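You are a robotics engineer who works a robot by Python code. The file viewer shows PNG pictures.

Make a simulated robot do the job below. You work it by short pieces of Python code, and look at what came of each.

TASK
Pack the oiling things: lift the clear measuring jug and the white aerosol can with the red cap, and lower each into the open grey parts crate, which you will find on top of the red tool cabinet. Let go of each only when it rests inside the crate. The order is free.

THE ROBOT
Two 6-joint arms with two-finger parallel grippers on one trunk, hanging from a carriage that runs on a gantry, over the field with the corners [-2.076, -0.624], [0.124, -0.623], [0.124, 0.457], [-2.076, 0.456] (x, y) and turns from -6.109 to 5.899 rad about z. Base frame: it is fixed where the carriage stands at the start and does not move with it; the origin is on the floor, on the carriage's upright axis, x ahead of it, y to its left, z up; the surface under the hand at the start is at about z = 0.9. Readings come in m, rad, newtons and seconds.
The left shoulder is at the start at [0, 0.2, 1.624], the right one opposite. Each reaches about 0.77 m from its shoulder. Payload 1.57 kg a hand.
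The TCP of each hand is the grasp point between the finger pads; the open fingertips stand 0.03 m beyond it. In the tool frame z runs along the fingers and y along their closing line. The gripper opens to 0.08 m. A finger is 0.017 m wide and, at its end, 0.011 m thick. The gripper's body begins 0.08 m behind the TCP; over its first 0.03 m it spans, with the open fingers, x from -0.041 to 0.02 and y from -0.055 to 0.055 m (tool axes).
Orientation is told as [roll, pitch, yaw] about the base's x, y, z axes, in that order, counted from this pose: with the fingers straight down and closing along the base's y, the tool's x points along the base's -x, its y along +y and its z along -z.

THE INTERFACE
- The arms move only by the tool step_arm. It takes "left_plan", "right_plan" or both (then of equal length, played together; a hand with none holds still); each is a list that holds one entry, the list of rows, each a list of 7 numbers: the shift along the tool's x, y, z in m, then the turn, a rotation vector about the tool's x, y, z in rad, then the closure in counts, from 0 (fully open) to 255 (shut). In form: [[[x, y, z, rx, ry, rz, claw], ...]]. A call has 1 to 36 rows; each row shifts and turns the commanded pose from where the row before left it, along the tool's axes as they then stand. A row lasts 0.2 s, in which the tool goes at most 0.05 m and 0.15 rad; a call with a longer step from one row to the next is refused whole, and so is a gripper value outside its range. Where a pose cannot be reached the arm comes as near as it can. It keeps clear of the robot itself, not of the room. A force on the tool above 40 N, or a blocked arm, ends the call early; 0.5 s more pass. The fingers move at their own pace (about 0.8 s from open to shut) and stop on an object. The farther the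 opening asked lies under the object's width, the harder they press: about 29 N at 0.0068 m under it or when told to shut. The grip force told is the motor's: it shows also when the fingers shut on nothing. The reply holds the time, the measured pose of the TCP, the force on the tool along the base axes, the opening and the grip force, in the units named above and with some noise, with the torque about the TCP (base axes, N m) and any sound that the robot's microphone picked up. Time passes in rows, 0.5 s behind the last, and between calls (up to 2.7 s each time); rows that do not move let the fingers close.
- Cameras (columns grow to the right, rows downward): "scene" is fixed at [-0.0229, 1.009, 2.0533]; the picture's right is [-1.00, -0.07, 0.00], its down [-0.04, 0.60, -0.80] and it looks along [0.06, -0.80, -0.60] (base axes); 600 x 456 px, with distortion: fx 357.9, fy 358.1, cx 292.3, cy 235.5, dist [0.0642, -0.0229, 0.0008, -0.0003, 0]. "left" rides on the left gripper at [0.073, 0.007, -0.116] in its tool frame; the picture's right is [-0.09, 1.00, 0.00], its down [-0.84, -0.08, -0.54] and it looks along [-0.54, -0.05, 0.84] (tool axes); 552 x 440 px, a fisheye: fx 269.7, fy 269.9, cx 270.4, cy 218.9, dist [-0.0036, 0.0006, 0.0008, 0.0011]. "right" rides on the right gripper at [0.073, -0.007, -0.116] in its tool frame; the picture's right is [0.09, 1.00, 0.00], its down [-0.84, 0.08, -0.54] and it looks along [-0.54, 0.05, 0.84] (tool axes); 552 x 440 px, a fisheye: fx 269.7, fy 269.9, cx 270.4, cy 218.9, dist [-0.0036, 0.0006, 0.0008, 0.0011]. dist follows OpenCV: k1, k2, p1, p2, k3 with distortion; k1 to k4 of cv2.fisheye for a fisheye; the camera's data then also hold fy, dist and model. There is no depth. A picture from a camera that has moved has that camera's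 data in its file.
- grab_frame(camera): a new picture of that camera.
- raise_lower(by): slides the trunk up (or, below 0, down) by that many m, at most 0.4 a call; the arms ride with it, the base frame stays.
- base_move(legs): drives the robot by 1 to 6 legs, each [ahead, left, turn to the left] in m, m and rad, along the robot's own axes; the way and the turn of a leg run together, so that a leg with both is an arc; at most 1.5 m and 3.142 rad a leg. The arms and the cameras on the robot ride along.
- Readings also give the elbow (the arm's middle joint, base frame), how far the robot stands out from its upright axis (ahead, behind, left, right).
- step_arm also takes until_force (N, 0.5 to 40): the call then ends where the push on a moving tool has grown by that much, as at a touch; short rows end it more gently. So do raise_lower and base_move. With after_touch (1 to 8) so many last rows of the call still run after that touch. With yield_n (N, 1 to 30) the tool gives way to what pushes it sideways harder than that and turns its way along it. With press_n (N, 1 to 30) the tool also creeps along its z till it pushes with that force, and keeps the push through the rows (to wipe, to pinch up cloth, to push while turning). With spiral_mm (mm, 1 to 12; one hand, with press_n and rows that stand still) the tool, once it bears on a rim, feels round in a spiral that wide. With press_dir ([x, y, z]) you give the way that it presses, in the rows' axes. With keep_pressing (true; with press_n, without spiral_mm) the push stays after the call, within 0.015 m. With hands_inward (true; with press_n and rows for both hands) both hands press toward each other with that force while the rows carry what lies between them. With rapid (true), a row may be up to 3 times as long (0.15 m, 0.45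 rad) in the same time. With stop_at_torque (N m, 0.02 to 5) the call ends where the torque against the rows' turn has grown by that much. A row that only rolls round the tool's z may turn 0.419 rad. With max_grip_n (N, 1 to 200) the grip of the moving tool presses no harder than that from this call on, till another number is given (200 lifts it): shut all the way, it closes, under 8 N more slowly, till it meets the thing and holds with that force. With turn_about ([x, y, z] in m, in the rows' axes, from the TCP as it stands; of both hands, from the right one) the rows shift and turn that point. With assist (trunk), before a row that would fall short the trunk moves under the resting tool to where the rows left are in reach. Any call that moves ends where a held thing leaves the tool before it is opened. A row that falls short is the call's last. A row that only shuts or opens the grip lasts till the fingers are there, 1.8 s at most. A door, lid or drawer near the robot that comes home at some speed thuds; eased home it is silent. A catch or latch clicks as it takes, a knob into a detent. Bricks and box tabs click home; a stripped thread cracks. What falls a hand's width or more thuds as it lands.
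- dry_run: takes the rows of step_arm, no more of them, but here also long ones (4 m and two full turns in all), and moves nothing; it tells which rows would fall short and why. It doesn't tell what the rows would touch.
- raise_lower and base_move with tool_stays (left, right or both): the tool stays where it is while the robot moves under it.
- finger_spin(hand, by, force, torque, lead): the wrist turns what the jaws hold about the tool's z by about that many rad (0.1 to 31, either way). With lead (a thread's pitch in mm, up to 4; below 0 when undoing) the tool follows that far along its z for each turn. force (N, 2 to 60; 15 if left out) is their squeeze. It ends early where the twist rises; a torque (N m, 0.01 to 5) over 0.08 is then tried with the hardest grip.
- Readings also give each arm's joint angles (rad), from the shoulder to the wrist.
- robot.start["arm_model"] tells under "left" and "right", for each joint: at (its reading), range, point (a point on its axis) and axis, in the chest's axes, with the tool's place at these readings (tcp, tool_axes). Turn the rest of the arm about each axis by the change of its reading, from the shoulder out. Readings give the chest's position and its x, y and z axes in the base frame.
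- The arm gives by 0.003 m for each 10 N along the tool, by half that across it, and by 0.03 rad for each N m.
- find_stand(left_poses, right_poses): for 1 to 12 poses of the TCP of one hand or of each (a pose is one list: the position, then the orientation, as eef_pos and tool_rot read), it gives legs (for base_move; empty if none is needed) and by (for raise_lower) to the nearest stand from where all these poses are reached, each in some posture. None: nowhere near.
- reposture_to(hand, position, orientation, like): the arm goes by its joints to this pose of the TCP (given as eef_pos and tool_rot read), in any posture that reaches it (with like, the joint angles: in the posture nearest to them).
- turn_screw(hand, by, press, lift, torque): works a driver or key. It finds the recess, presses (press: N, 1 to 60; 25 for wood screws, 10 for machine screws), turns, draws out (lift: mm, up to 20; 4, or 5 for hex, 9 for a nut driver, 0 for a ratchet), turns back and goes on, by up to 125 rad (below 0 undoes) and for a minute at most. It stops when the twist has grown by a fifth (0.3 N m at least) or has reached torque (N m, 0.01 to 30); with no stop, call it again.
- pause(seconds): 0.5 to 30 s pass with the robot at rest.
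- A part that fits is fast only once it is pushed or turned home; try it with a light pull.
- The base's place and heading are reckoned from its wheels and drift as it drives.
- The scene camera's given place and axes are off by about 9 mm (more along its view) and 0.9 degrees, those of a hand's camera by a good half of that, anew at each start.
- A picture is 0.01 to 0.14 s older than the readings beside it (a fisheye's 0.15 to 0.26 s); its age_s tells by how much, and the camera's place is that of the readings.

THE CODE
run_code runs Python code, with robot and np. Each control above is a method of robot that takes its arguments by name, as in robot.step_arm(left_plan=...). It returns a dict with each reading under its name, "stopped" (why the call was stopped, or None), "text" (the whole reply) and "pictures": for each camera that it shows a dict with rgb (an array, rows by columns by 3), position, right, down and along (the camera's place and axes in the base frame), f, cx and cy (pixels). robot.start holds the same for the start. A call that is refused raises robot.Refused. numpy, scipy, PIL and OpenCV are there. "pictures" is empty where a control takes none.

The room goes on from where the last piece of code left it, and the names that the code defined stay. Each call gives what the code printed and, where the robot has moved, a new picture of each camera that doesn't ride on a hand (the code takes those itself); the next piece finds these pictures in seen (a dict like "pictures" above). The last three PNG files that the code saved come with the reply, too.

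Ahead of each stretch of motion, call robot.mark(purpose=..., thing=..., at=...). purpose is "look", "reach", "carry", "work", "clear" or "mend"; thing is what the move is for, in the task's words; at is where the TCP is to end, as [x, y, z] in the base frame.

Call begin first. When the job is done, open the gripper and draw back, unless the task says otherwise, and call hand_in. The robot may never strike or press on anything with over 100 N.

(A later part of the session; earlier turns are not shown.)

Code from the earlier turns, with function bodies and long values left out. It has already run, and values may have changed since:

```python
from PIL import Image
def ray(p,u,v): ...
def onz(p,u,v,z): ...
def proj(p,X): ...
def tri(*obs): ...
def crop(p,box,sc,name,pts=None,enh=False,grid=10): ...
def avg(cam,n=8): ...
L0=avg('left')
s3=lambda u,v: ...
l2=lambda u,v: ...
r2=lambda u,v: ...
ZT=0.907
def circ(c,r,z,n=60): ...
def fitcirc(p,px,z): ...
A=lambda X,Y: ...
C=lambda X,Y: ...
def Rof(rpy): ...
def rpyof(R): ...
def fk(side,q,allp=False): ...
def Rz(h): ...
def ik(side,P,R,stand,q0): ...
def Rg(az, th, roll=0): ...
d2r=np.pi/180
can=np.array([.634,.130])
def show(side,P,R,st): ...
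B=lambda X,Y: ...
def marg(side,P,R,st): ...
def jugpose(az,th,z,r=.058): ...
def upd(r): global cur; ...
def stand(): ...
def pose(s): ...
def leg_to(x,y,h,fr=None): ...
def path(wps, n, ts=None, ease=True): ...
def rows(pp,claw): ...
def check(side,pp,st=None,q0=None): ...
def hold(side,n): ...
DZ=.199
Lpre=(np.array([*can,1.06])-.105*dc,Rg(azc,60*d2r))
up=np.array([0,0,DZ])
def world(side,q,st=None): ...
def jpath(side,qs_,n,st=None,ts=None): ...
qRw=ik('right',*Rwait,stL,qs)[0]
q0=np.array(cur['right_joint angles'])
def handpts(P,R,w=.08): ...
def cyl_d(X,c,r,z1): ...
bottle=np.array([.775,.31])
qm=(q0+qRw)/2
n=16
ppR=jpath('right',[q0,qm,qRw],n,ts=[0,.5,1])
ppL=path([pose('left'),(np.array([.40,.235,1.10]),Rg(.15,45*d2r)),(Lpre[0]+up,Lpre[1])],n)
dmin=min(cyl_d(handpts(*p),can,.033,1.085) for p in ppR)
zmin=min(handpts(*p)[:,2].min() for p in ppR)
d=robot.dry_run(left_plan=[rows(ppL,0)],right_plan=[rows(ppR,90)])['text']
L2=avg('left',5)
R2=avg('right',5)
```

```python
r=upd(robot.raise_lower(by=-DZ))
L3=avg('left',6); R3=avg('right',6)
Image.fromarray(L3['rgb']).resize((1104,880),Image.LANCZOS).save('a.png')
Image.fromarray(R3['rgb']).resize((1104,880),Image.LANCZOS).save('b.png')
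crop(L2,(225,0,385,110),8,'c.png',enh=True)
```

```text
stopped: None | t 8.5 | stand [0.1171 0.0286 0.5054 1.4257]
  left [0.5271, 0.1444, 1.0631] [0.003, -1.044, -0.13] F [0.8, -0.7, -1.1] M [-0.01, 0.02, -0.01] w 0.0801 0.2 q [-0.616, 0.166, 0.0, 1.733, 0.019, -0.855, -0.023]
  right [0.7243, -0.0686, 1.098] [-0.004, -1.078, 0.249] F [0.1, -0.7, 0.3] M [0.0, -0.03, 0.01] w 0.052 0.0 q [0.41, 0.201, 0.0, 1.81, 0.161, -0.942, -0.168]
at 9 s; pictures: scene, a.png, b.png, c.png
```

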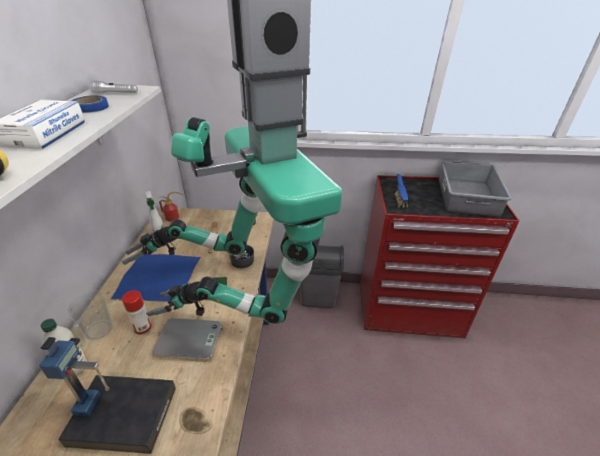

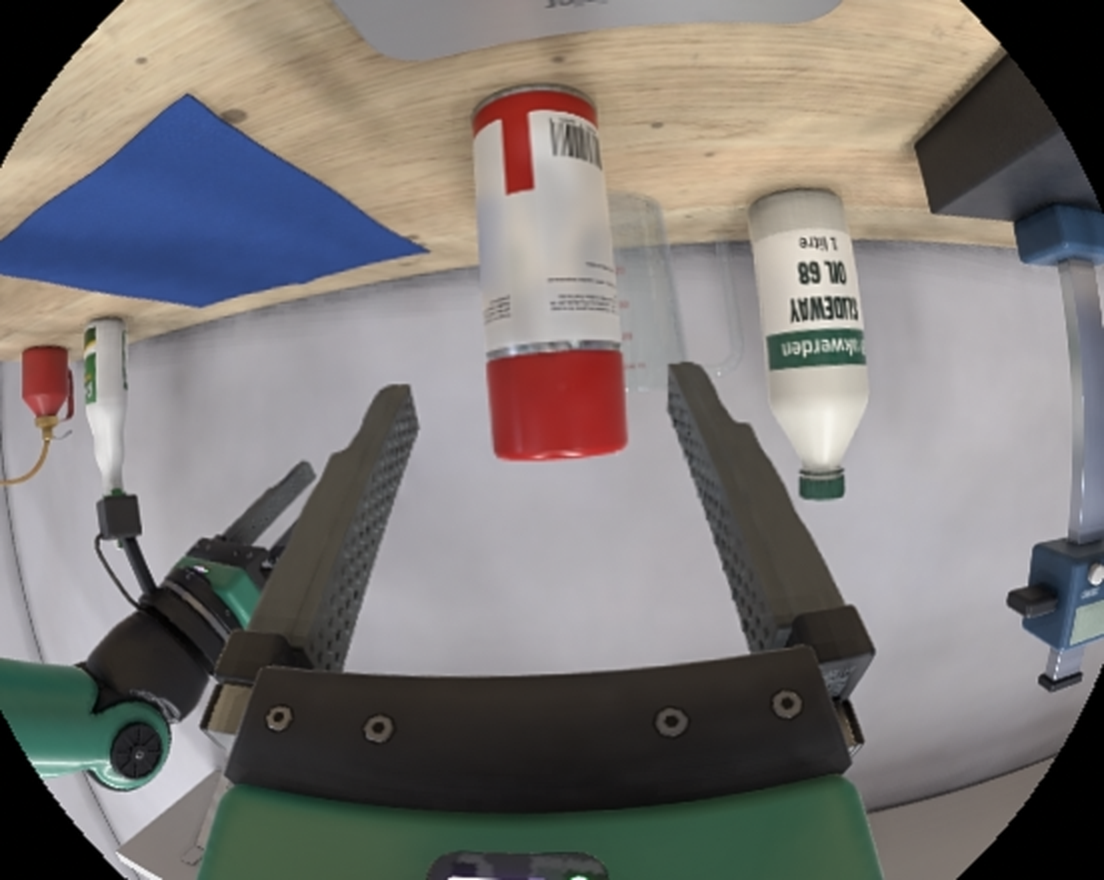

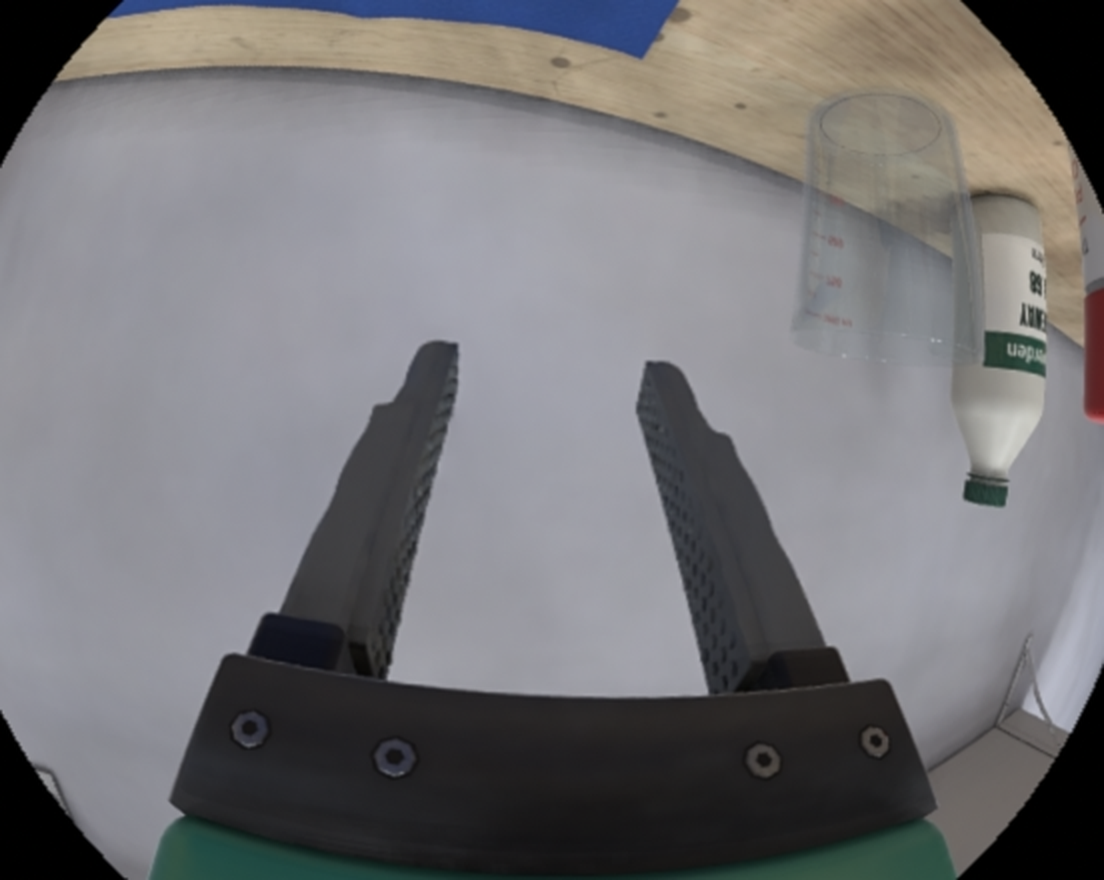

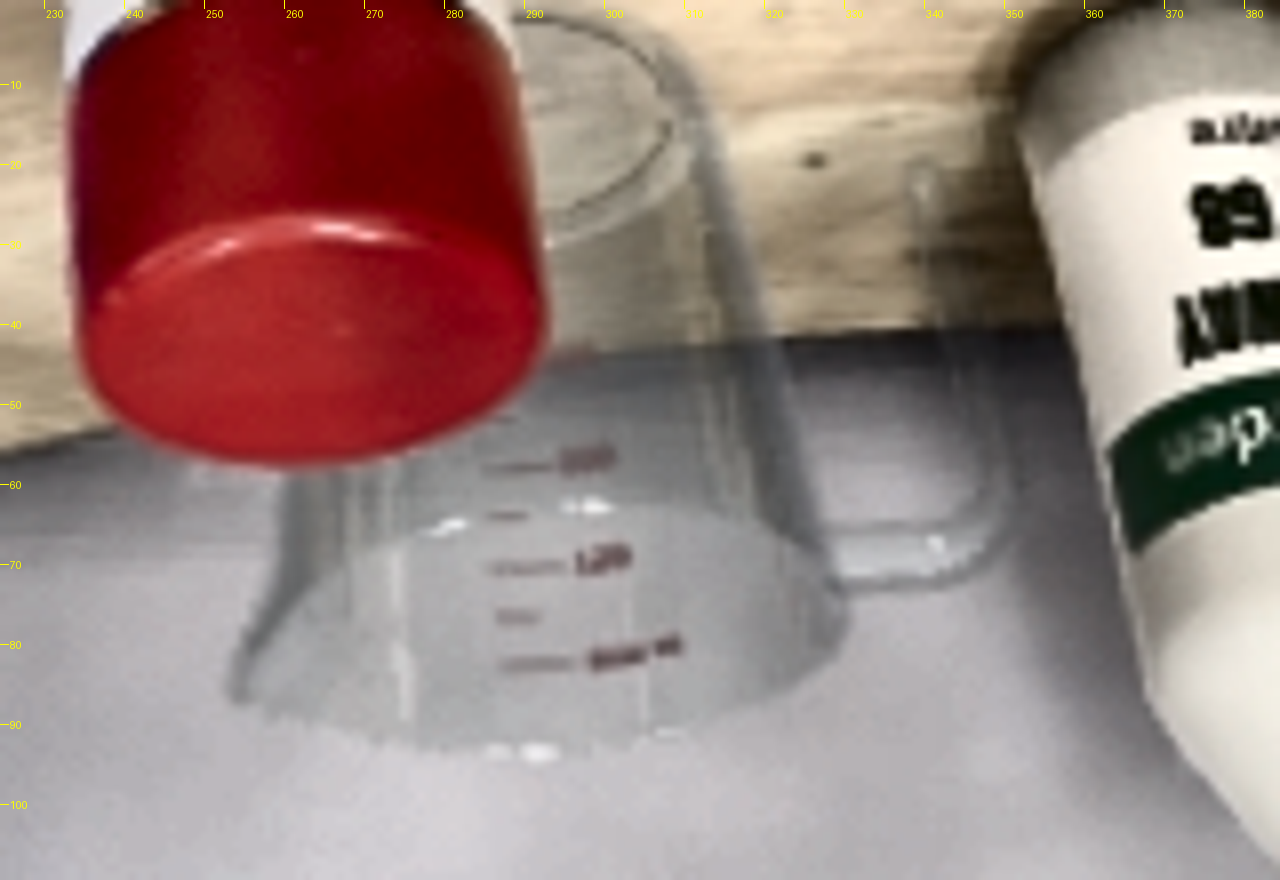

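```python
def toolproj(p,side,pts):
    P,R=pose(side); return proj(p,P+np.array(pts)@R.T)
tl=toolproj(L3,'left',[[x,y,.03] for y in(-.04,.04) for x in(.0085,-.0085)]); print(tl*2+.5)
tr=toolproj(R3,'right',[[x,y,.03] for y in(-.026,.026) for x in(.0085,-.0085)]); print(tr*2+.5)
def azel(p,u,v):
    o,d=ray(p,u,v); return np.arctan2(d[1],d[0]), d[2]/np.hypot(*d[:2])
h2=lambda u,v:((u+.5)/2-.5,(v+.5)/2-.5)
print(L3['position'])
for a,b in (((474,140),(601,130)),((479,250),(614,245)),((486,340),(621,335)),((489,400),(627,390))):
    a1,e1=azel(L3,*h2(*a));a2,e2=azel(L3,*h2(*b)); print((a1+a2)/2,np.sin((a2-a1)/2),e1,e2)
E=lambda X,Y:(225+X/8-.5,Y/8-.5)
print('stripe corner',tri((L3,*h2(533,189)),(L0,*C(287,413))),tri((L3,*h2(507,194)),(L0,*C(224,415))))
print('can foot',fitcirc(L3,[h2(*q) for q in((474,112),(490,97),(535,85),(575,88),(597,102))],ZT))
for z in (1.07,1.08,1.09): print(z,'can top L2',fitcirc(L2,[E(*q) for q in((78,330),(110,410),(200,455),(300,466),(420,448),(510,400),(548,320))],z))
for nm,v in (('cap edge',(552,351)),('cap top',(560,460))):
    o,d=ray(L3,*h2(*v)); print(nm,o+d*(.603-o[0])/d[0])
jr=[E(*q) for q in((370,548),(450,525),(590,505),(700,512),(790,555),(850,625),(800,675),(670,732),(540,753),(400,742))]
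for z in (1.04,1.05,1.06): print(z,'jug rim L2',fitcirc(L2,jr,z))
crop(R3,(385,35,505,195),7,'a.png',enh=True)
crop(L3,(225,30,385,240),6,'b.png',pts=np.r_[tl,proj(L3,circ(can,.032,ZT)),proj(L3,circ(can,.032,1.08))])
```

```text
[[408.0518 364.7932]
 [419.118  413.2369]
 [675.1118 342.5415]
 [673.7425 393.0339]]
[[448.9281 342.3519]
 [448.2522 392.8008]
 [623.4293 357.1281]
 [614.5111 406.333 ]]
[0.3936 0.1678 1.0589]
-0.136145187953379 0.12857046988617515 -0.5683210505556107 -0.56593107175454
-0.13874821659690215 0.12823918883850985 -0.3233315947834059 -0.3106810632569892
-0.13998659215395773 0.12531142887997754 -0.14660762388890816 -0.13545231422875914
-0.14032959541818282 0.12785422079990713 -0.034465625755244714 -0.032626388554762624
stripe corner (array([0.638 , 0.1294, 0.9491]), [0.00029870528589288605, 0.00029870528589288946]) (array([0.6423, 0.115 , 0.9478]), [0.0008062536569823705, 0.0008062536569823183])
can foot (array([0.6419, 0.1341, 0.0337]), np.float64(0.00043700477525893816))
1.07 can top L2 (array([0.6585, 0.1298, 0.0334]), np.float64(0.0007714640526808245))
1.08 can top L2 (array([0.6443, 0.1319, 0.0316]), np.float64(0.0007303027736681733))
1.09 can top L2 (array([0.6302, 0.1339, 0.0299]), np.float64(0.0006891357663830824))
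cap edge [0.603  0.1373 1.0343]
cap top [0.603  0.137  1.0773]
1.04 jug rim L2 (array([0.8276, 0.152 , 0.0609]), np.float64(0.002805318561853537))
1.05 jug rim L2 (array([0.8076, 0.1528, 0.0581]), np.float64(0.0026762790687690635))
1.06 jug rim L2 (array([0.7876, 0.1535, 0.0553]), np.float64(0.002547239575641888))
at 9 s; pictures: a.png, b.png
```

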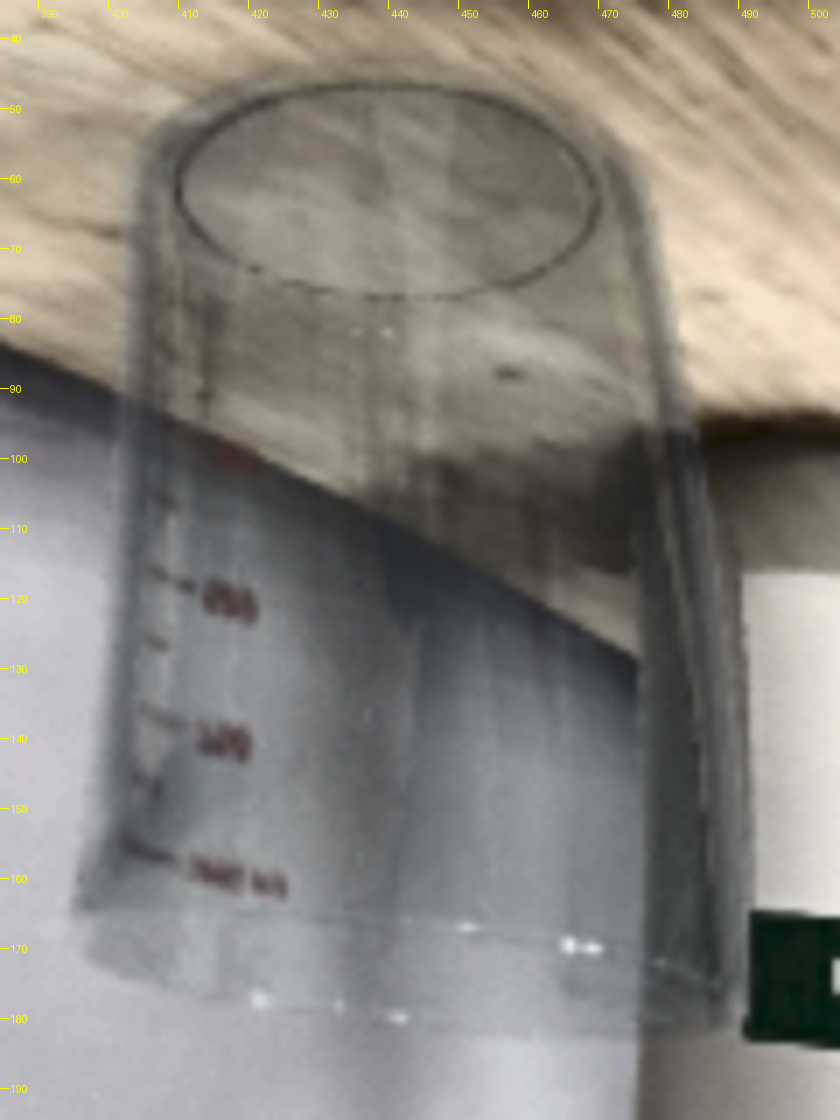

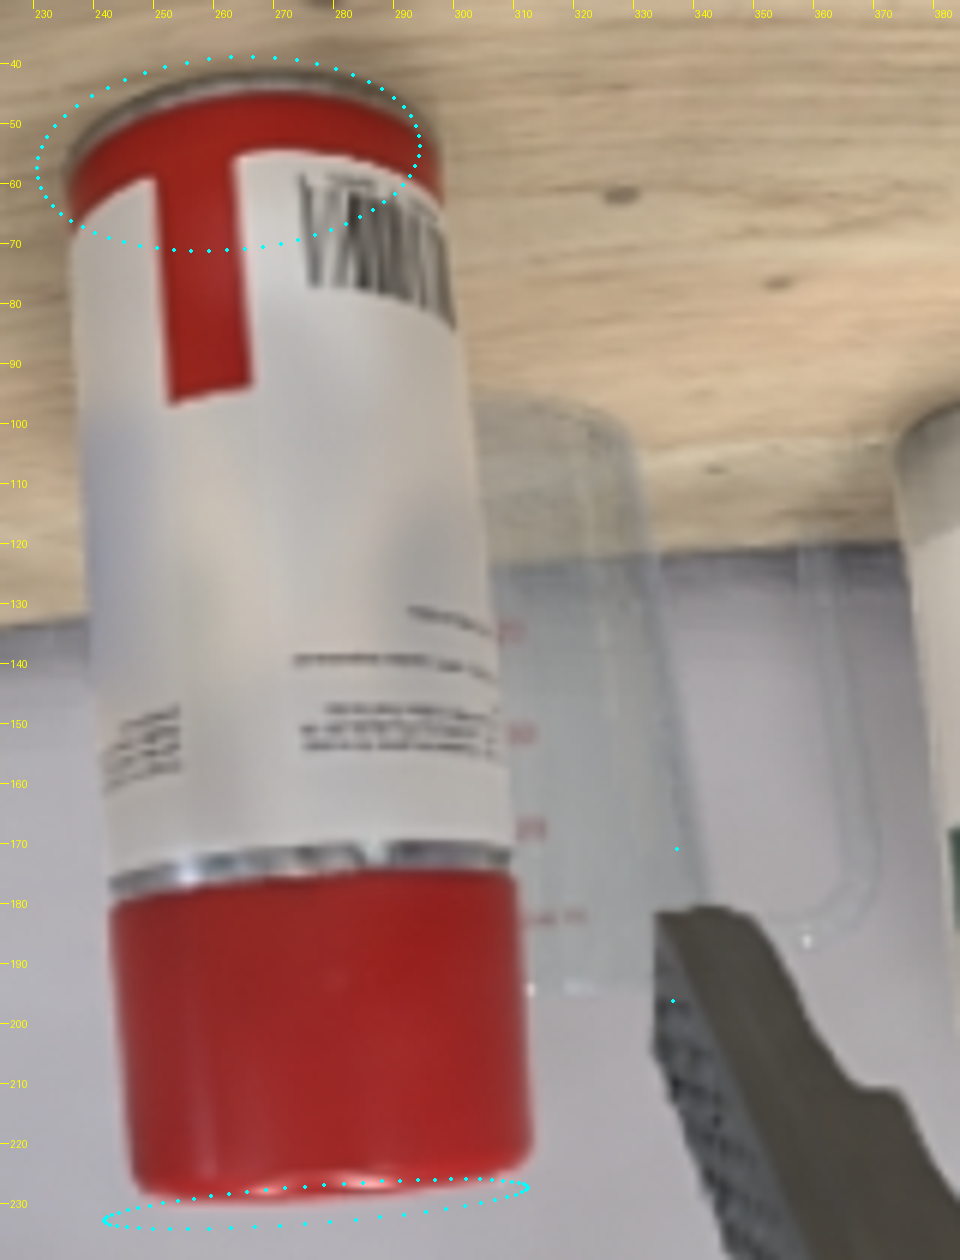

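```python
can=np.array([.638,.1335])
azc=-.12; dc=np.array([np.cos(azc),np.sin(azc),0])
Lg=(np.array([*can,1.003])-.002*dc,Rg(azc,52*d2r))
Lm=(Lg[0]-.06*dc+[0,0,.03],Rg(azc,56*d2r))
pp=path([pose('left'),Lm,Lg],8)
check('left',pp)
rw=rows(pp,0)+[[0,0,0,0,0,0,255]]
d=robot.dry_run(left_plan=[rw])['text']; print(d); assert 'every row' in d
robot.mark(purpose='reach',thing='white aerosol can with the red cap',at=[float(x) for x in Lg[0]])
r=upd(robot.step_arm(left_plan=[rw]))
L4=avg('left',3)
Image.fromarray(L4['rgb']).resize((1104,880),Image.LANCZOS).save('a.png')
crop(avg('scene',4),(60,250,240,370),6,'b.png')
```

```text
left max err 0.0000 margins [0.11 0.12 0.14 0.17 0.21 0.26 0.32 0.39 0.45] step 0.020 0.023 q end [-0.61  0.67  0.    0.75  0.02 -0.51 -0.02]
every row is in reach
stopped: None | t 11.5 | stand [0.1171 0.0287 0.5054 1.4258]
  left [0.6361, 0.1333, 1.0035] [-0.001, -0.915, -0.119] F [0.5, 0.6, -0.2] M [-0.1, 0.01, 0.0] w 0.0653 29.4 q [-0.616, 0.674, 0.0, 0.745, 0.016, -0.504, -0.017]
  right [0.7243, -0.0685, 1.0975] [-0.004, -1.078, 0.249] F [0.0, -0.8, -0.2] M [0.02, 0.03, 0.01] w 0.052 0.1 q [0.41, 0.201, 0.0, 1.808, 0.161, -0.941, -0.169]
  > left joints allow a turn about the tool's z of: [2.967, -2.967]
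at 12 s; pictures: scene, a.png, b.png
```

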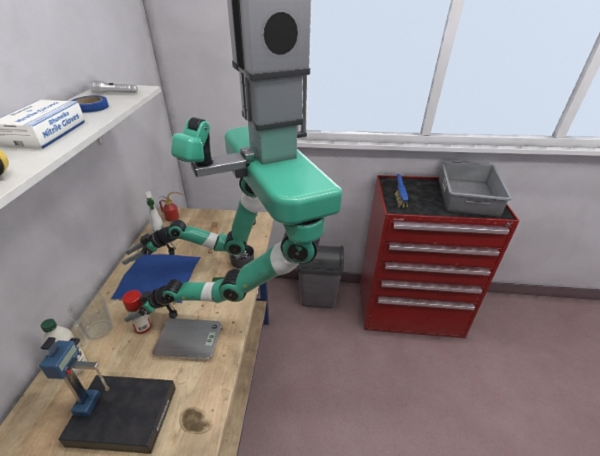

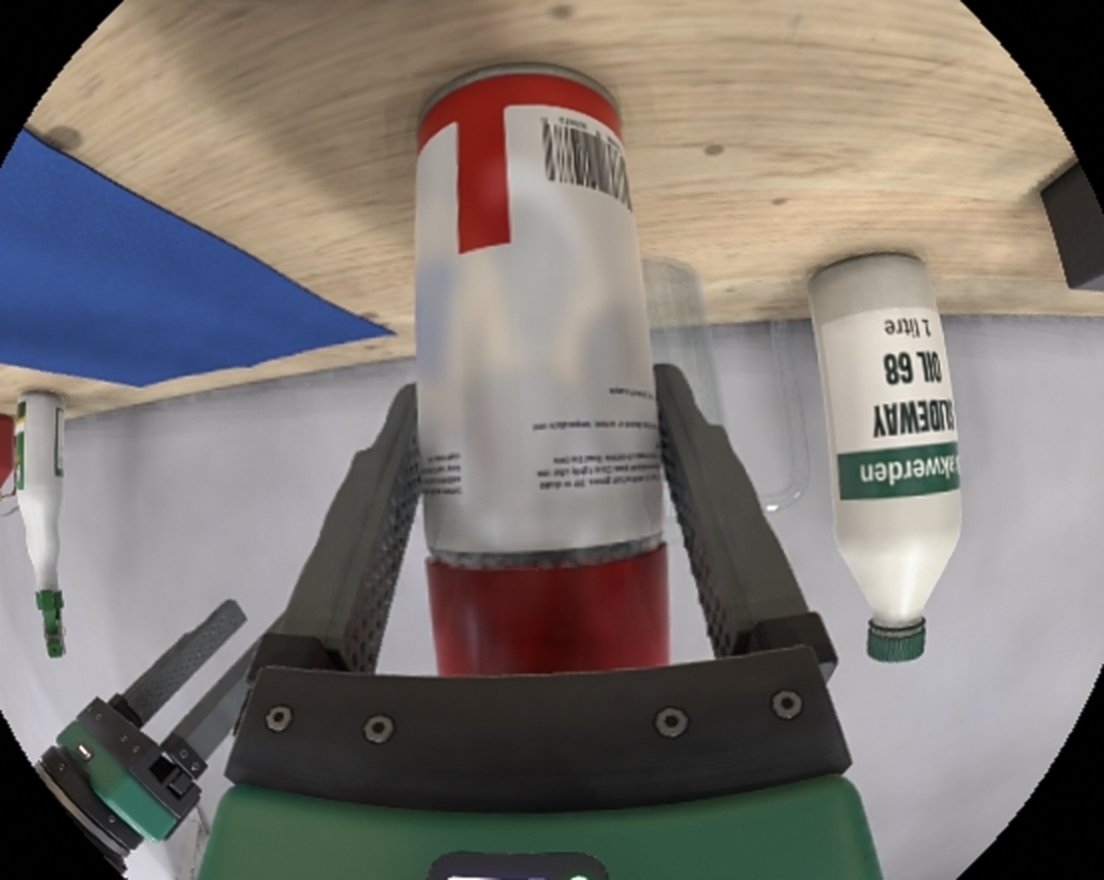

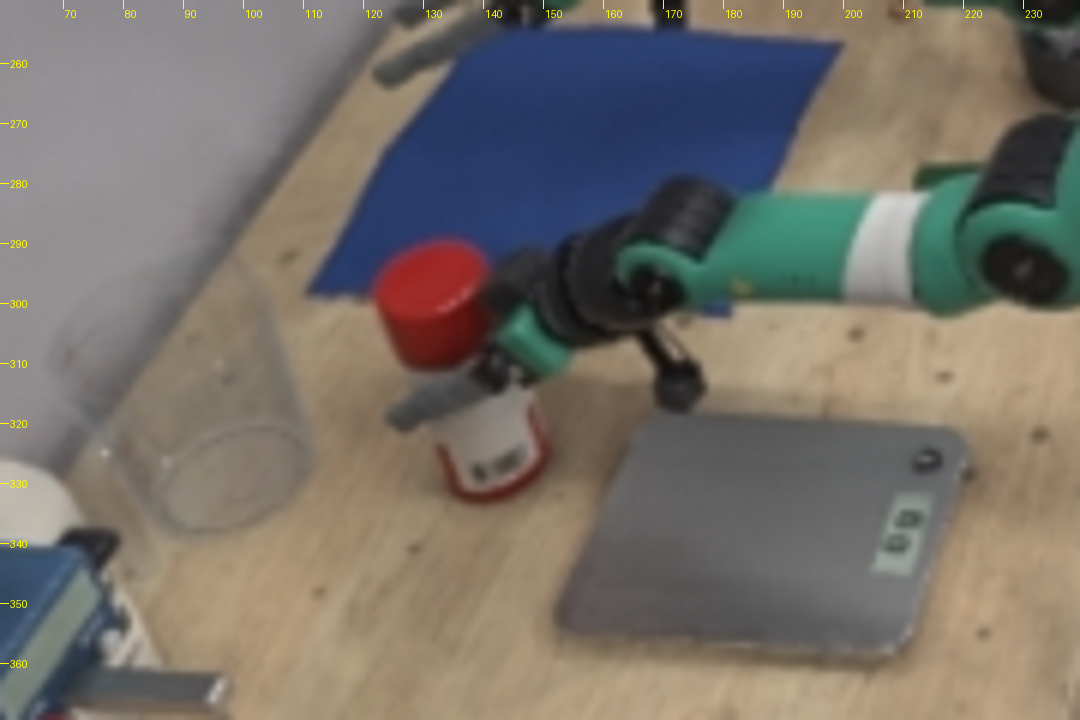

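```python
def corr(p,dr,dd):
    q=dict(p); q['position']=np.array(p['position'])+dr*np.array(p['right'])+dd*np.array(p['down']); return q
cR=lambda p:corr(p,-.004,0); cL=lambda p:corr(p,0,-.003)
G=lambda X,Y:(385+X/7-.5,35+Y/7-.5)
ring=[G(*q) for q in((177,190),(210,133),(290,95),(390,83),(490,100),(565,140),(600,195),(560,255),(480,288),(400,296),(300,283),(215,245))]
for z in (.907,.912): print('ring',z,fitcirc(cR(R3),ring,z),fitcirc(R3,ring,z))
print('rim glints',tri((cR(R3),*G(260,1000)),(cL(L2),*E(540,753))))
for a,b in (((133,200),(652,200)),((115,600),(712,600)),((103,800),(730,800))):
    a1,e1=azel(cR(R3),*G(*a));a2,e2=azel(cR(R3),*G(*b)); print((a1+a2)/2,np.sin((a2-a1)/2),e1,e2)
print(cR(R3)['position'])
print('1000 text',tri((cR(R3),*G(215,876)),(cL(L2),*E(617,657))))
print('750 text',tri((cR(R3),*G(222,742)),(cL(L2),*E(603,560))))
for z in (1.045,1.05,1.055,1.06): print(z,'rim L2',fitcirc(cL(L2),jr,z),'far rim R3',onz(cR(R3),*G(560,1033),z),'near rim',onz(cR(R3),*G(575,945),z))
jug=np.array([.797,.153])
mod=lambda p:np.r_[proj(p,circ(jug,.057,1.054)),proj(p,circ(jug,.046,ZT))]
crop(R3,(385,35,505,195),7,'a.png',enh=True,pts=mod(cR(R3)))
crop(L2,(225,0,385,110),8,'b.png',enh=True,pts=mod(cL(L2)))
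```

```text
ring 0.907 (array([0.7836, 0.1426, 0.038 ]), np.float64(0.0007984584434108447)) (array([0.7821, 0.1459, 0.0379]), np.float64(0.0007969874845820402))
ring 0.912 (array([0.7784, 0.1357, 0.037 ]), np.float64(0.0007766470733340733)) (array([0.777 , 0.139 , 0.0369]), np.float64(0.0007751761145725067))
rim glints (array([0.8277, 0.1467, 1.0548]), [0.00820950494057385, 0.008209504940574023])
0.9290908630482373 0.15010654851367067 -0.5778873037033353 -0.5760675633097445
0.9229058455433214 0.1629771033946271 -0.33110815039676283 -0.3456996245644629
0.9228947075705569 0.16798873804622566 -0.22079507533422352 -0.24287940970165514
[ 0.5942 -0.1098  1.09  ]
1000 text (array([0.8555, 0.1647, 1.0239]), [0.004475613063172329, 0.00447561306317221])
750 text (array([0.8543, 0.1644, 0.9976]), [0.004806577352048578, 0.004806577352048531])
1.045 rim L2 (array([0.8118, 0.1528, 0.0586]), np.float64(0.002702253428016152)) far rim R3 [0.7949 0.2044 1.045 ] near rim [0.7397 0.1212 1.045 ]
1.05 rim L2 (array([0.8018, 0.1532, 0.0572]), np.float64(0.0026377336812692526)) far rim R3 [0.7726 0.1696 1.05  ] near rim [0.7235 0.0955 1.05  ]
1.055 rim L2 (array([0.7918, 0.1536, 0.0558]), np.float64(0.0025732139347815486)) far rim R3 [0.7503 0.1347 1.055 ] near rim [0.7074 0.0699 1.055 ]
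1.06 rim L2 (array([0.7818, 0.1539, 0.0544]), np.float64(0.0025086941884637295)) far rim R3 [0.728  0.0998 1.06  ] near rim [0.6912 0.0443 1.06  ]
at 12 s; pictures: a.png, b.png
```

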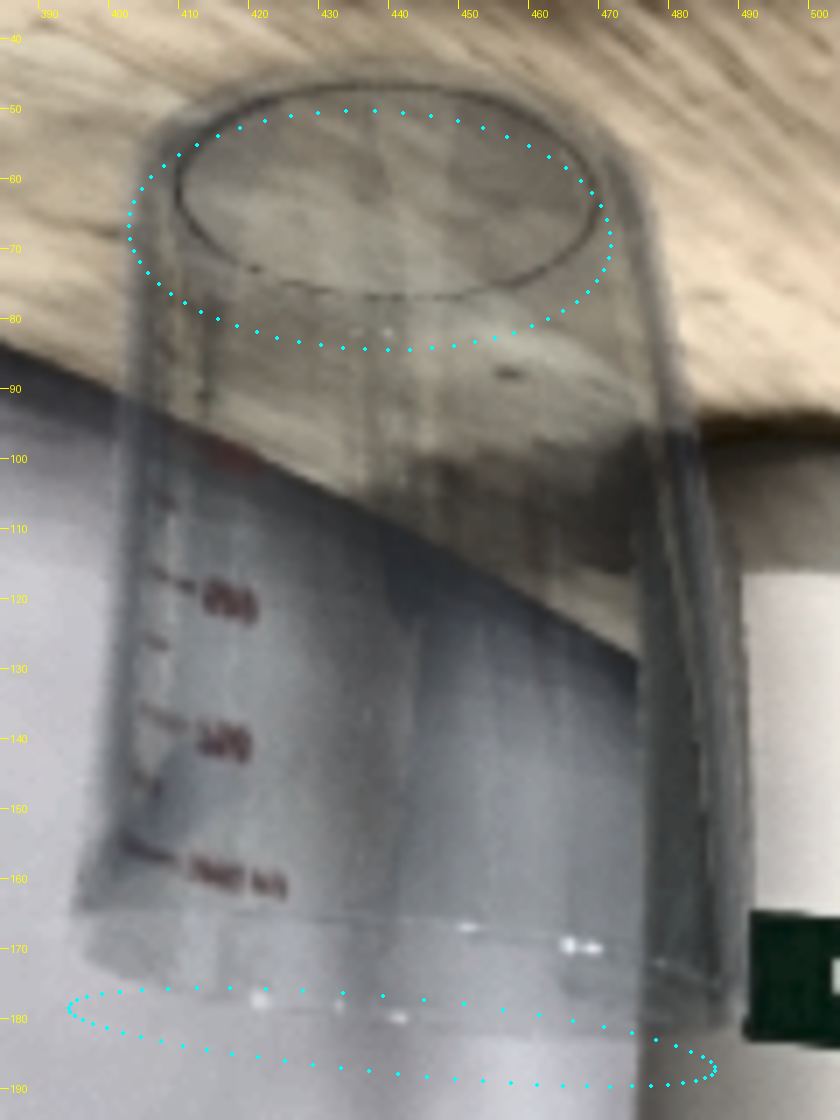

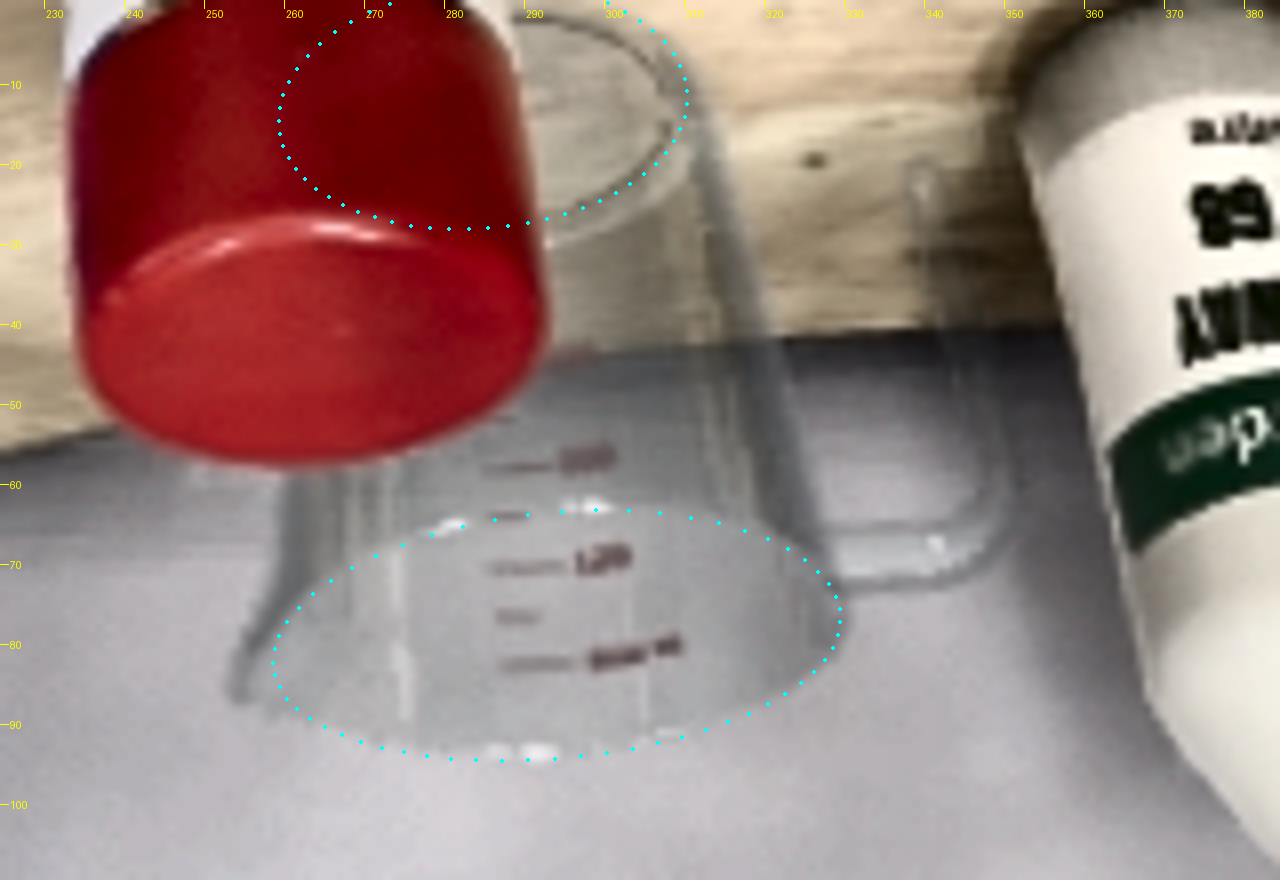

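```python
from scipy.spatial.distance import cdist
jug=np.array([.794,.153])
PL0,RL0=pose('left')
can_t=(np.r_[circ(can,.033,ZT,12),circ(can,.033,1.0,12),circ(can,.033,1.08,12)]-PL0)@RL0   # can's outline in the tool frame
Lcar=(np.array([.545,.265,1.062]),Rg(.07,52.4*d2r))
Lup=(PL0+[-.012,.008,.04],RL0)
nL=10; n=13
ppL=path([pose('left'),Lup,Lcar],nL); ppL+=[ppL[-1]]*(n-nL)
Rpre=jugpose(46*d2r,53*d2r,1.098,r=.055); Rpre=(Rpre[0]-.008*np.array([.7,.7,0]),Rpre[1])
Rmid=(np.array([.752,.06,1.105]),Rg(29*d2r,58*d2r,-2*d2r))
ppR=path([pose('right'),Rmid,Rpre],n-2); ppR=[ppR[0]]*2+ppR
check('left',ppL);check('right',ppR)
print('hands',[round(float(cdist(np.r_[handpts(*a),a[0]+can_t@a[1].T],handpts(*b,.052)).min()),3) for a,b in zip(ppL,ppR)])
print('R-jug',[round(float(cyl_d(handpts(*p,.052),jug,.07,1.053)),3) for p in ppR])
print('R-bottle',round(min(cyl_d(handpts(*p,.052),bottle,.04,1.16) for p in ppR),3))
print('can bottom',[round(float((a[0]+can_t@a[1].T)[:,2].min()),3) for a in ppL])
print(robot.dry_run(left_plan=[rows(ppL,255)],right_plan=[rows(ppR,90)])['text'])
show('right',*jugpose(46*d2r,40*d2r,1.035,r=.054),stand())
```

```text
left max err 0.0080 margins [0.45 0.36 0.24 0.17 0.12 0.07 0.02 0.   0.   0.   0.   0.   0.   0.  ] step 0.025 0.038 q end [-0.37  0.27  0.    1.63  0.07 -0.96 -0.08]
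right max err 0.0007 margins [0.02 0.02 0.02 0.02 0.01 0.   0.   0.   0.   0.   0.01 0.03 0.04 0.06] step 0.031 0.070 q end [ 0.02  0.68  0.    1.12  0.26 -0.9  -0.43]
hands [0.129, 0.129, 0.132, 0.131, 0.129, 0.129, 0.132, 0.136, 0.139, 0.14, 0.137, 0.126, 0.117, 0.11]
R-jug [0.117, 0.117, 0.117, 0.105, 0.086, 0.064, 0.042, 0.028, 0.027, 0.025, 0.023, 0.02, 0.019, 0.02]
R-bottle 0.043
can bottom [0.907, 0.921, 0.94, 0.949, 0.955, 0.959, 0.962, 0.964, 0.965, 0.965, 0.965, 0.965, 0.965, 0.965]
left hand would fall short: row 8, 10 (row 8: joint 5 at its end (1 is at the shoulder); short by 0.024 m and 0.035 rad; the last pose is in reach with the trunk moved by 0.05 m; with assist the robot looks for a place from which the rows are in reach)
   right [-0.01  0.97  0.    0.42  0.19 -0.7  -0.42] err 0.0000 marg 0.26 elbow [ 0.45 -0.01  1.28]
at 12 s; pictures: scene
```

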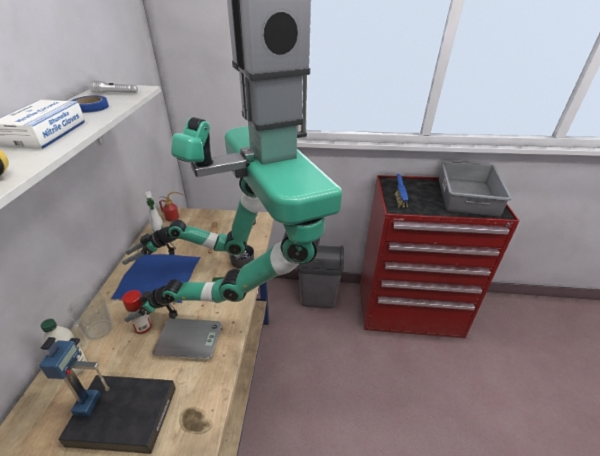

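```python
Lcar=(np.array([.562,.272,1.052]),Rg(.07,53*d2r))
Lup=(PL0+[-.010,.010,.036],RL0)
ppL=path([pose('left'),Lup,Lcar],nL); ppL+=[ppL[-1]]*(n-nL)
Rmid=(np.array([.752,.06,1.101]),Rg(29*d2r,59*d2r,-2*d2r))
ppR=path([pose('right'),Rmid,Rpre],n-2); ppR=[ppR[0]]*2+ppR
check('left',ppL);check('right',ppR)
print('hands',min(cdist(np.r_[handpts(*a),a[0]+can_t@a[1].T],handpts(*b,.052)).min() for a,b in zip(ppL,ppR)))
d=robot.dry_run(left_plan=[rows(ppL,255)],right_plan=[rows(ppR,90)])['text']; print(d); assert 'every row' in d
robot.mark(purpose='reach',thing='clear measuring jug (while the left hand lifts the aerosol can aside)',at=[float(x) for x in Rpre[0]])
r=upd(robot.step_arm(left_plan=[rows(ppL,255)],right_plan=[rows(ppR,90)]))
L5=avg('left',5); R5=avg('right',6)
Image.fromarray(L5['rgb']).resize((1104,880),Image.LANCZOS).save('a.png')
Image.fromarray(R5['rgb']).resize((1104,880),Image.LANCZOS).save('b.png')
mod=lambda p:np.r_[proj(p,circ(jug,.056,1.049)),proj(p,circ(jug,.045,ZT))]
crop(R5,(110,20,380,230),5,'c.png',enh=True,pts=mod(cR(R5)),grid=20)
```

```text
left max err 0.0000 margins [0.45 0.36 0.25 0.19 0.15 0.11 0.08 0.05 0.03 0.02 0.02 0.02 0.02 0.02] step 0.024 0.037 q end [-0.35  0.34  0.    1.53  0.08 -0.94 -0.1 ]
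right max err 0.0000 margins [0.02 0.02 0.02 0.02 0.03 0.03 0.03 0.03 0.03 0.03 0.04 0.04 0.05 0.06] step 0.031 0.070 q end [ 0.02  0.68  0.    1.12  0.26 -0.9  -0.43]
hands 0.10375461653629695
every row is in reach
stopped: None | t 14.7 | stand [0.117  0.0285 0.5054 1.4258]
  left [0.5638, 0.2724, 1.0512] [-0.003, -0.916, 0.069] F [-0.1, -0.6, -2.8] M [-0.03, -0.02, -0.02] w 0.0653 28.6 q [-0.351, 0.353, 0.0, 1.515, 0.086, -0.956, -0.101]
  right [0.7501, 0.1858, 1.0993] [-0.144, -0.925, 0.919] F [0.1, -0.5, 0.1] M [0.0, 0.02, 0.0] w 0.052 0.1 q [0.026, 0.689, 0.0, 1.112, 0.265, -0.902, -0.433]
  > left joints allow a turn about the tool's z of: [2.793, -2.967]
  > right joints allow a turn about the tool's z of: [3.316, -2.443]
at 15 s; pictures: scene, a.png, b.png, c.png
```

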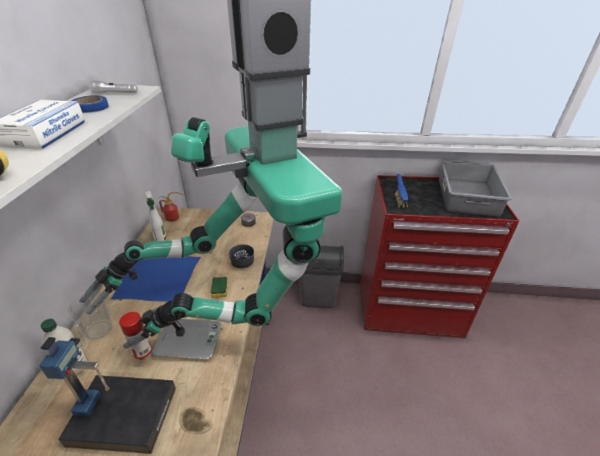

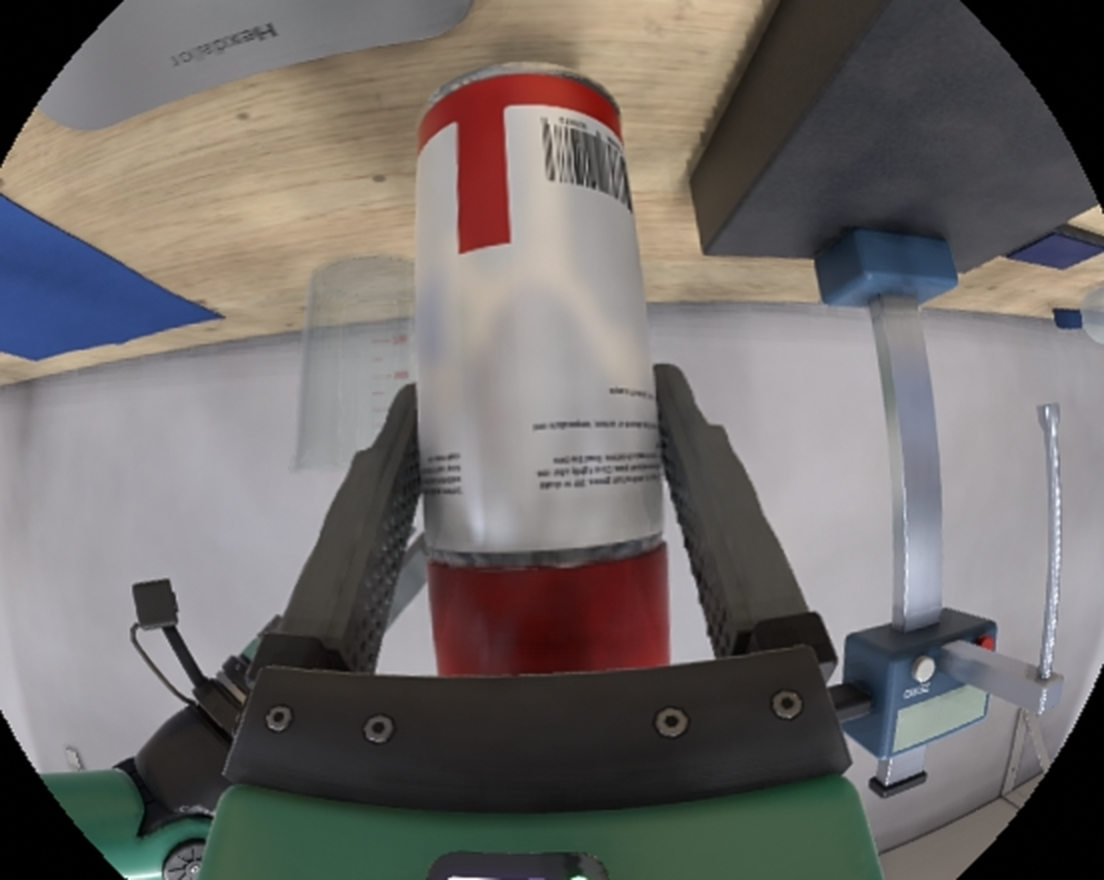

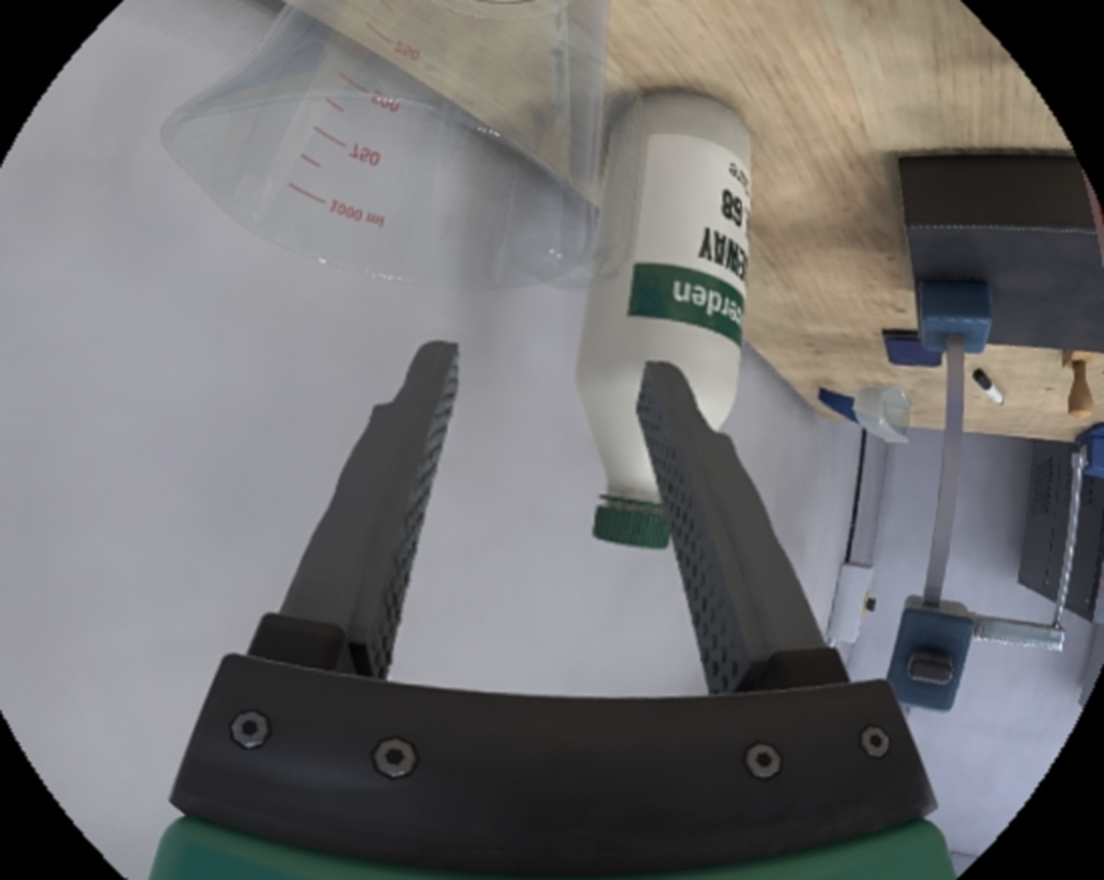

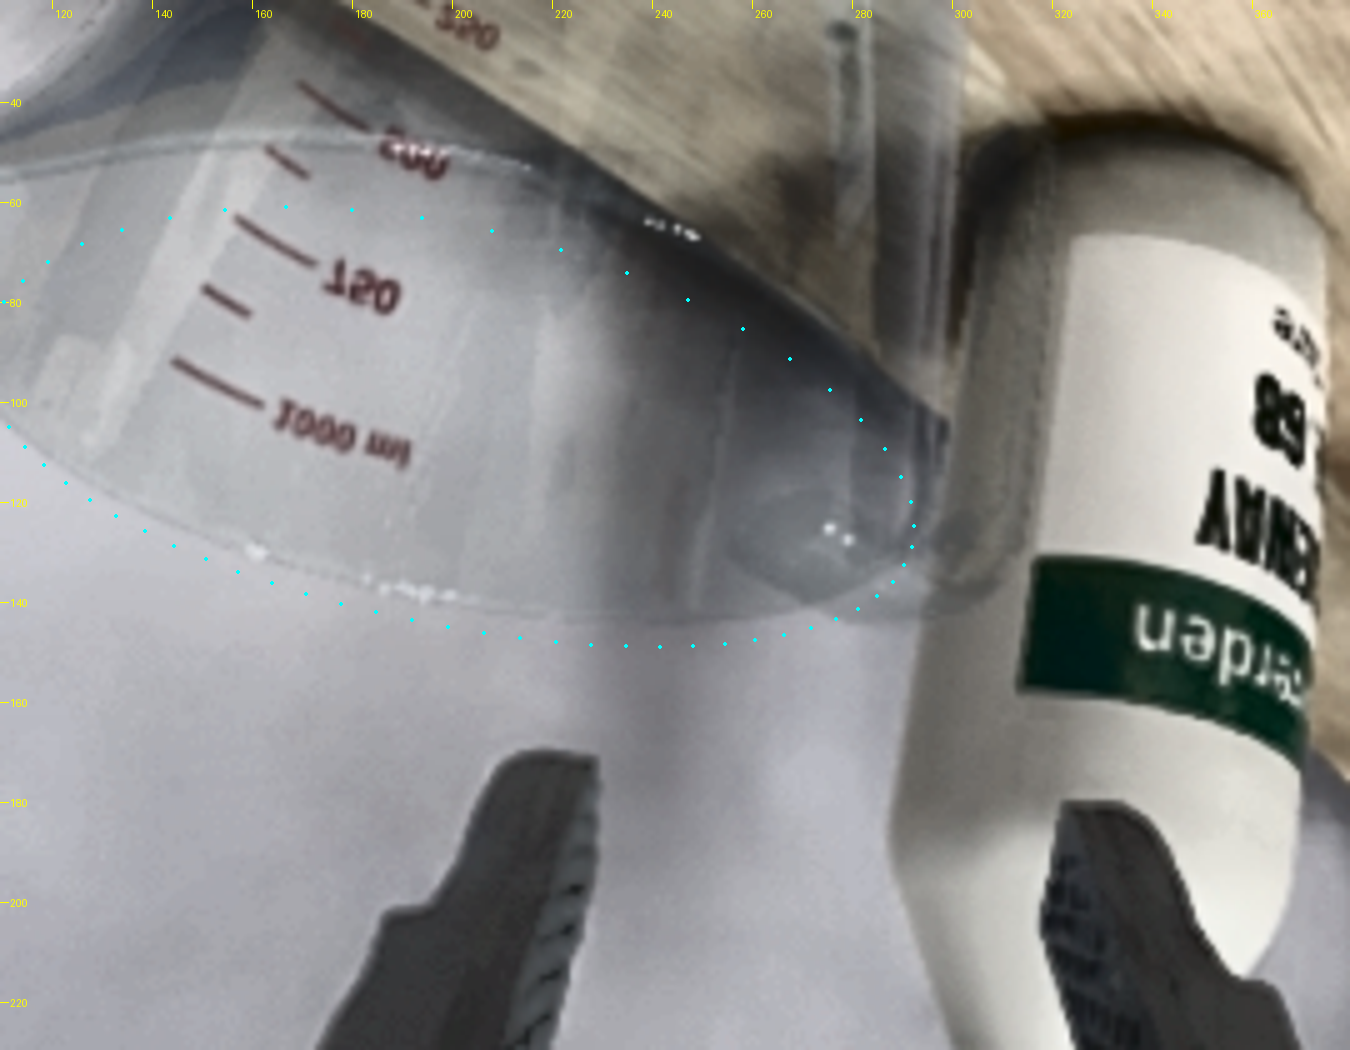

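```python
H=lambda X,Y:(110+X/5-.5,20+Y/5-.5)
rim=[H(*q) for q in((300,135),(420,143),(520,163),(670,230),(940,470),(920,545),(850,595),(700,620),(560,616),(420,595),(255,551),(100,480))]
for z in (1.04,1.043,1.046,1.05): print(z,fitcirc(cR(R5),rim,z))
print('1000 text',tri((cR(R5),*H(325,428)),(cR(R3),*G(215,876))),tri((cR(R5),*H(325,428)),(cL(L2),*E(617,657))))
print('1000 line end',tri((cR(R5),*H(263,405)),(cL(L2),*E(575,662))))
print('handle root',[onz(cR(R5),*H(800,540),z) for z in (1.03,1.035)])
print(L5['position'],[azel(cL(L5),*h2(*q)) for q in ((293,468),(325,470))])
print('spout',onz(cR(R5),*h2(162,130),1.045))
```

```text
1.04 (array([0.8019, 0.1564, 0.0622]), np.float64(0.0017582021832535655))
1.043 (array([0.796 , 0.1533, 0.0596]), np.float64(0.0016848692039815247))
1.046 (array([0.7901, 0.1501, 0.057 ]), np.float64(0.001611536224558889))
1.05 (array([0.7823, 0.1459, 0.0535]), np.float64(0.0015137589189020556))
1000 text (array([0.8487, 0.1601, 1.0216]), [0.00030816607467572406, 0.000308166074675991]) (array([0.8603, 0.1639, 1.0214]), [0.004559844492732931, 0.004559844492732914])
1000 line end (array([0.8659, 0.154 , 1.0191]), [0.0042574846936529204, 0.004257484693652967])
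handle root [array([0.7951, 0.2155, 1.03  ]), array([0.7869, 0.2073, 1.035 ])]
[0.4284 0.2689 1.0669] [(np.float64(-0.44708032267566455), np.float64(-0.05224398689992202)), (np.float64(-0.3878174877396538), np.float64(-0.046378468569999054))]
spout [0.7982 0.079  1.045 ]
at 15 s; pictures: none, as the robot has not moved
```

```python
jug=np.array([.793,.152])
Rgr=jugpose(48*d2r,40*d2r,1.031,r=.0535)
pp=path([pose('right'),Rgr],7)
check('right',pp)
print('bottle',min(cyl_d(handpts(*p,.052),bottle,.04,1.16) for p in pp))
rw=rows(pp,90)+[[0,0,0,0,0,0,255]]
d=robot.dry_run(right_plan=[rw])['text']; print(d); assert 'every row' in d
robot.mark(purpose='reach',thing='clear measuring jug',at=[float(x) for x in Rgr[0]])
r=upd(robot.step_arm(right_plan=[rw]))
R6=avg('right',4)
Image.fromarray(R6['rgb']).resize((1104,880),Image.LANCZOS).save('a.png')
crop(avg('scene',4),(40,250,220,370),6,'b.png',enh=True)
```

```text
right max err 0.0000 margins [0.06 0.06 0.07 0.08 0.1  0.14 0.19 0.16] step 0.013 0.044 q end [ 0.    0.96  0.    0.41  0.23 -0.7  -0.49]
bottle 0.04196832666415589
every row is in reach
stopped: None | t 17.4 | stand [0.117  0.0286 0.5054 1.4258]
  left [0.5639, 0.2725, 1.0512] [-0.003, -0.916, 0.069] F [0.5, 0.7, -3.4] M [-0.02, -0.04, 0.04] w 0.0653 29.0 q [-0.351, 0.353, 0.0, 1.515, 0.086, -0.956, -0.101]
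  right [0.7525, 0.1867, 1.0295] [-0.115, -0.695, 0.91] F [-0.7, 0.3, 0.5] M [0.01, 0.02, -0.03] w 0.0082 29.3 q [0.003, 0.955, 0.0, 0.433, 0.227, -0.71, -0.487]
  > right joints allow a turn about the tool's z of: [3.491, -2.443]
at 17 s; pictures: scene, a.png, b.png
```

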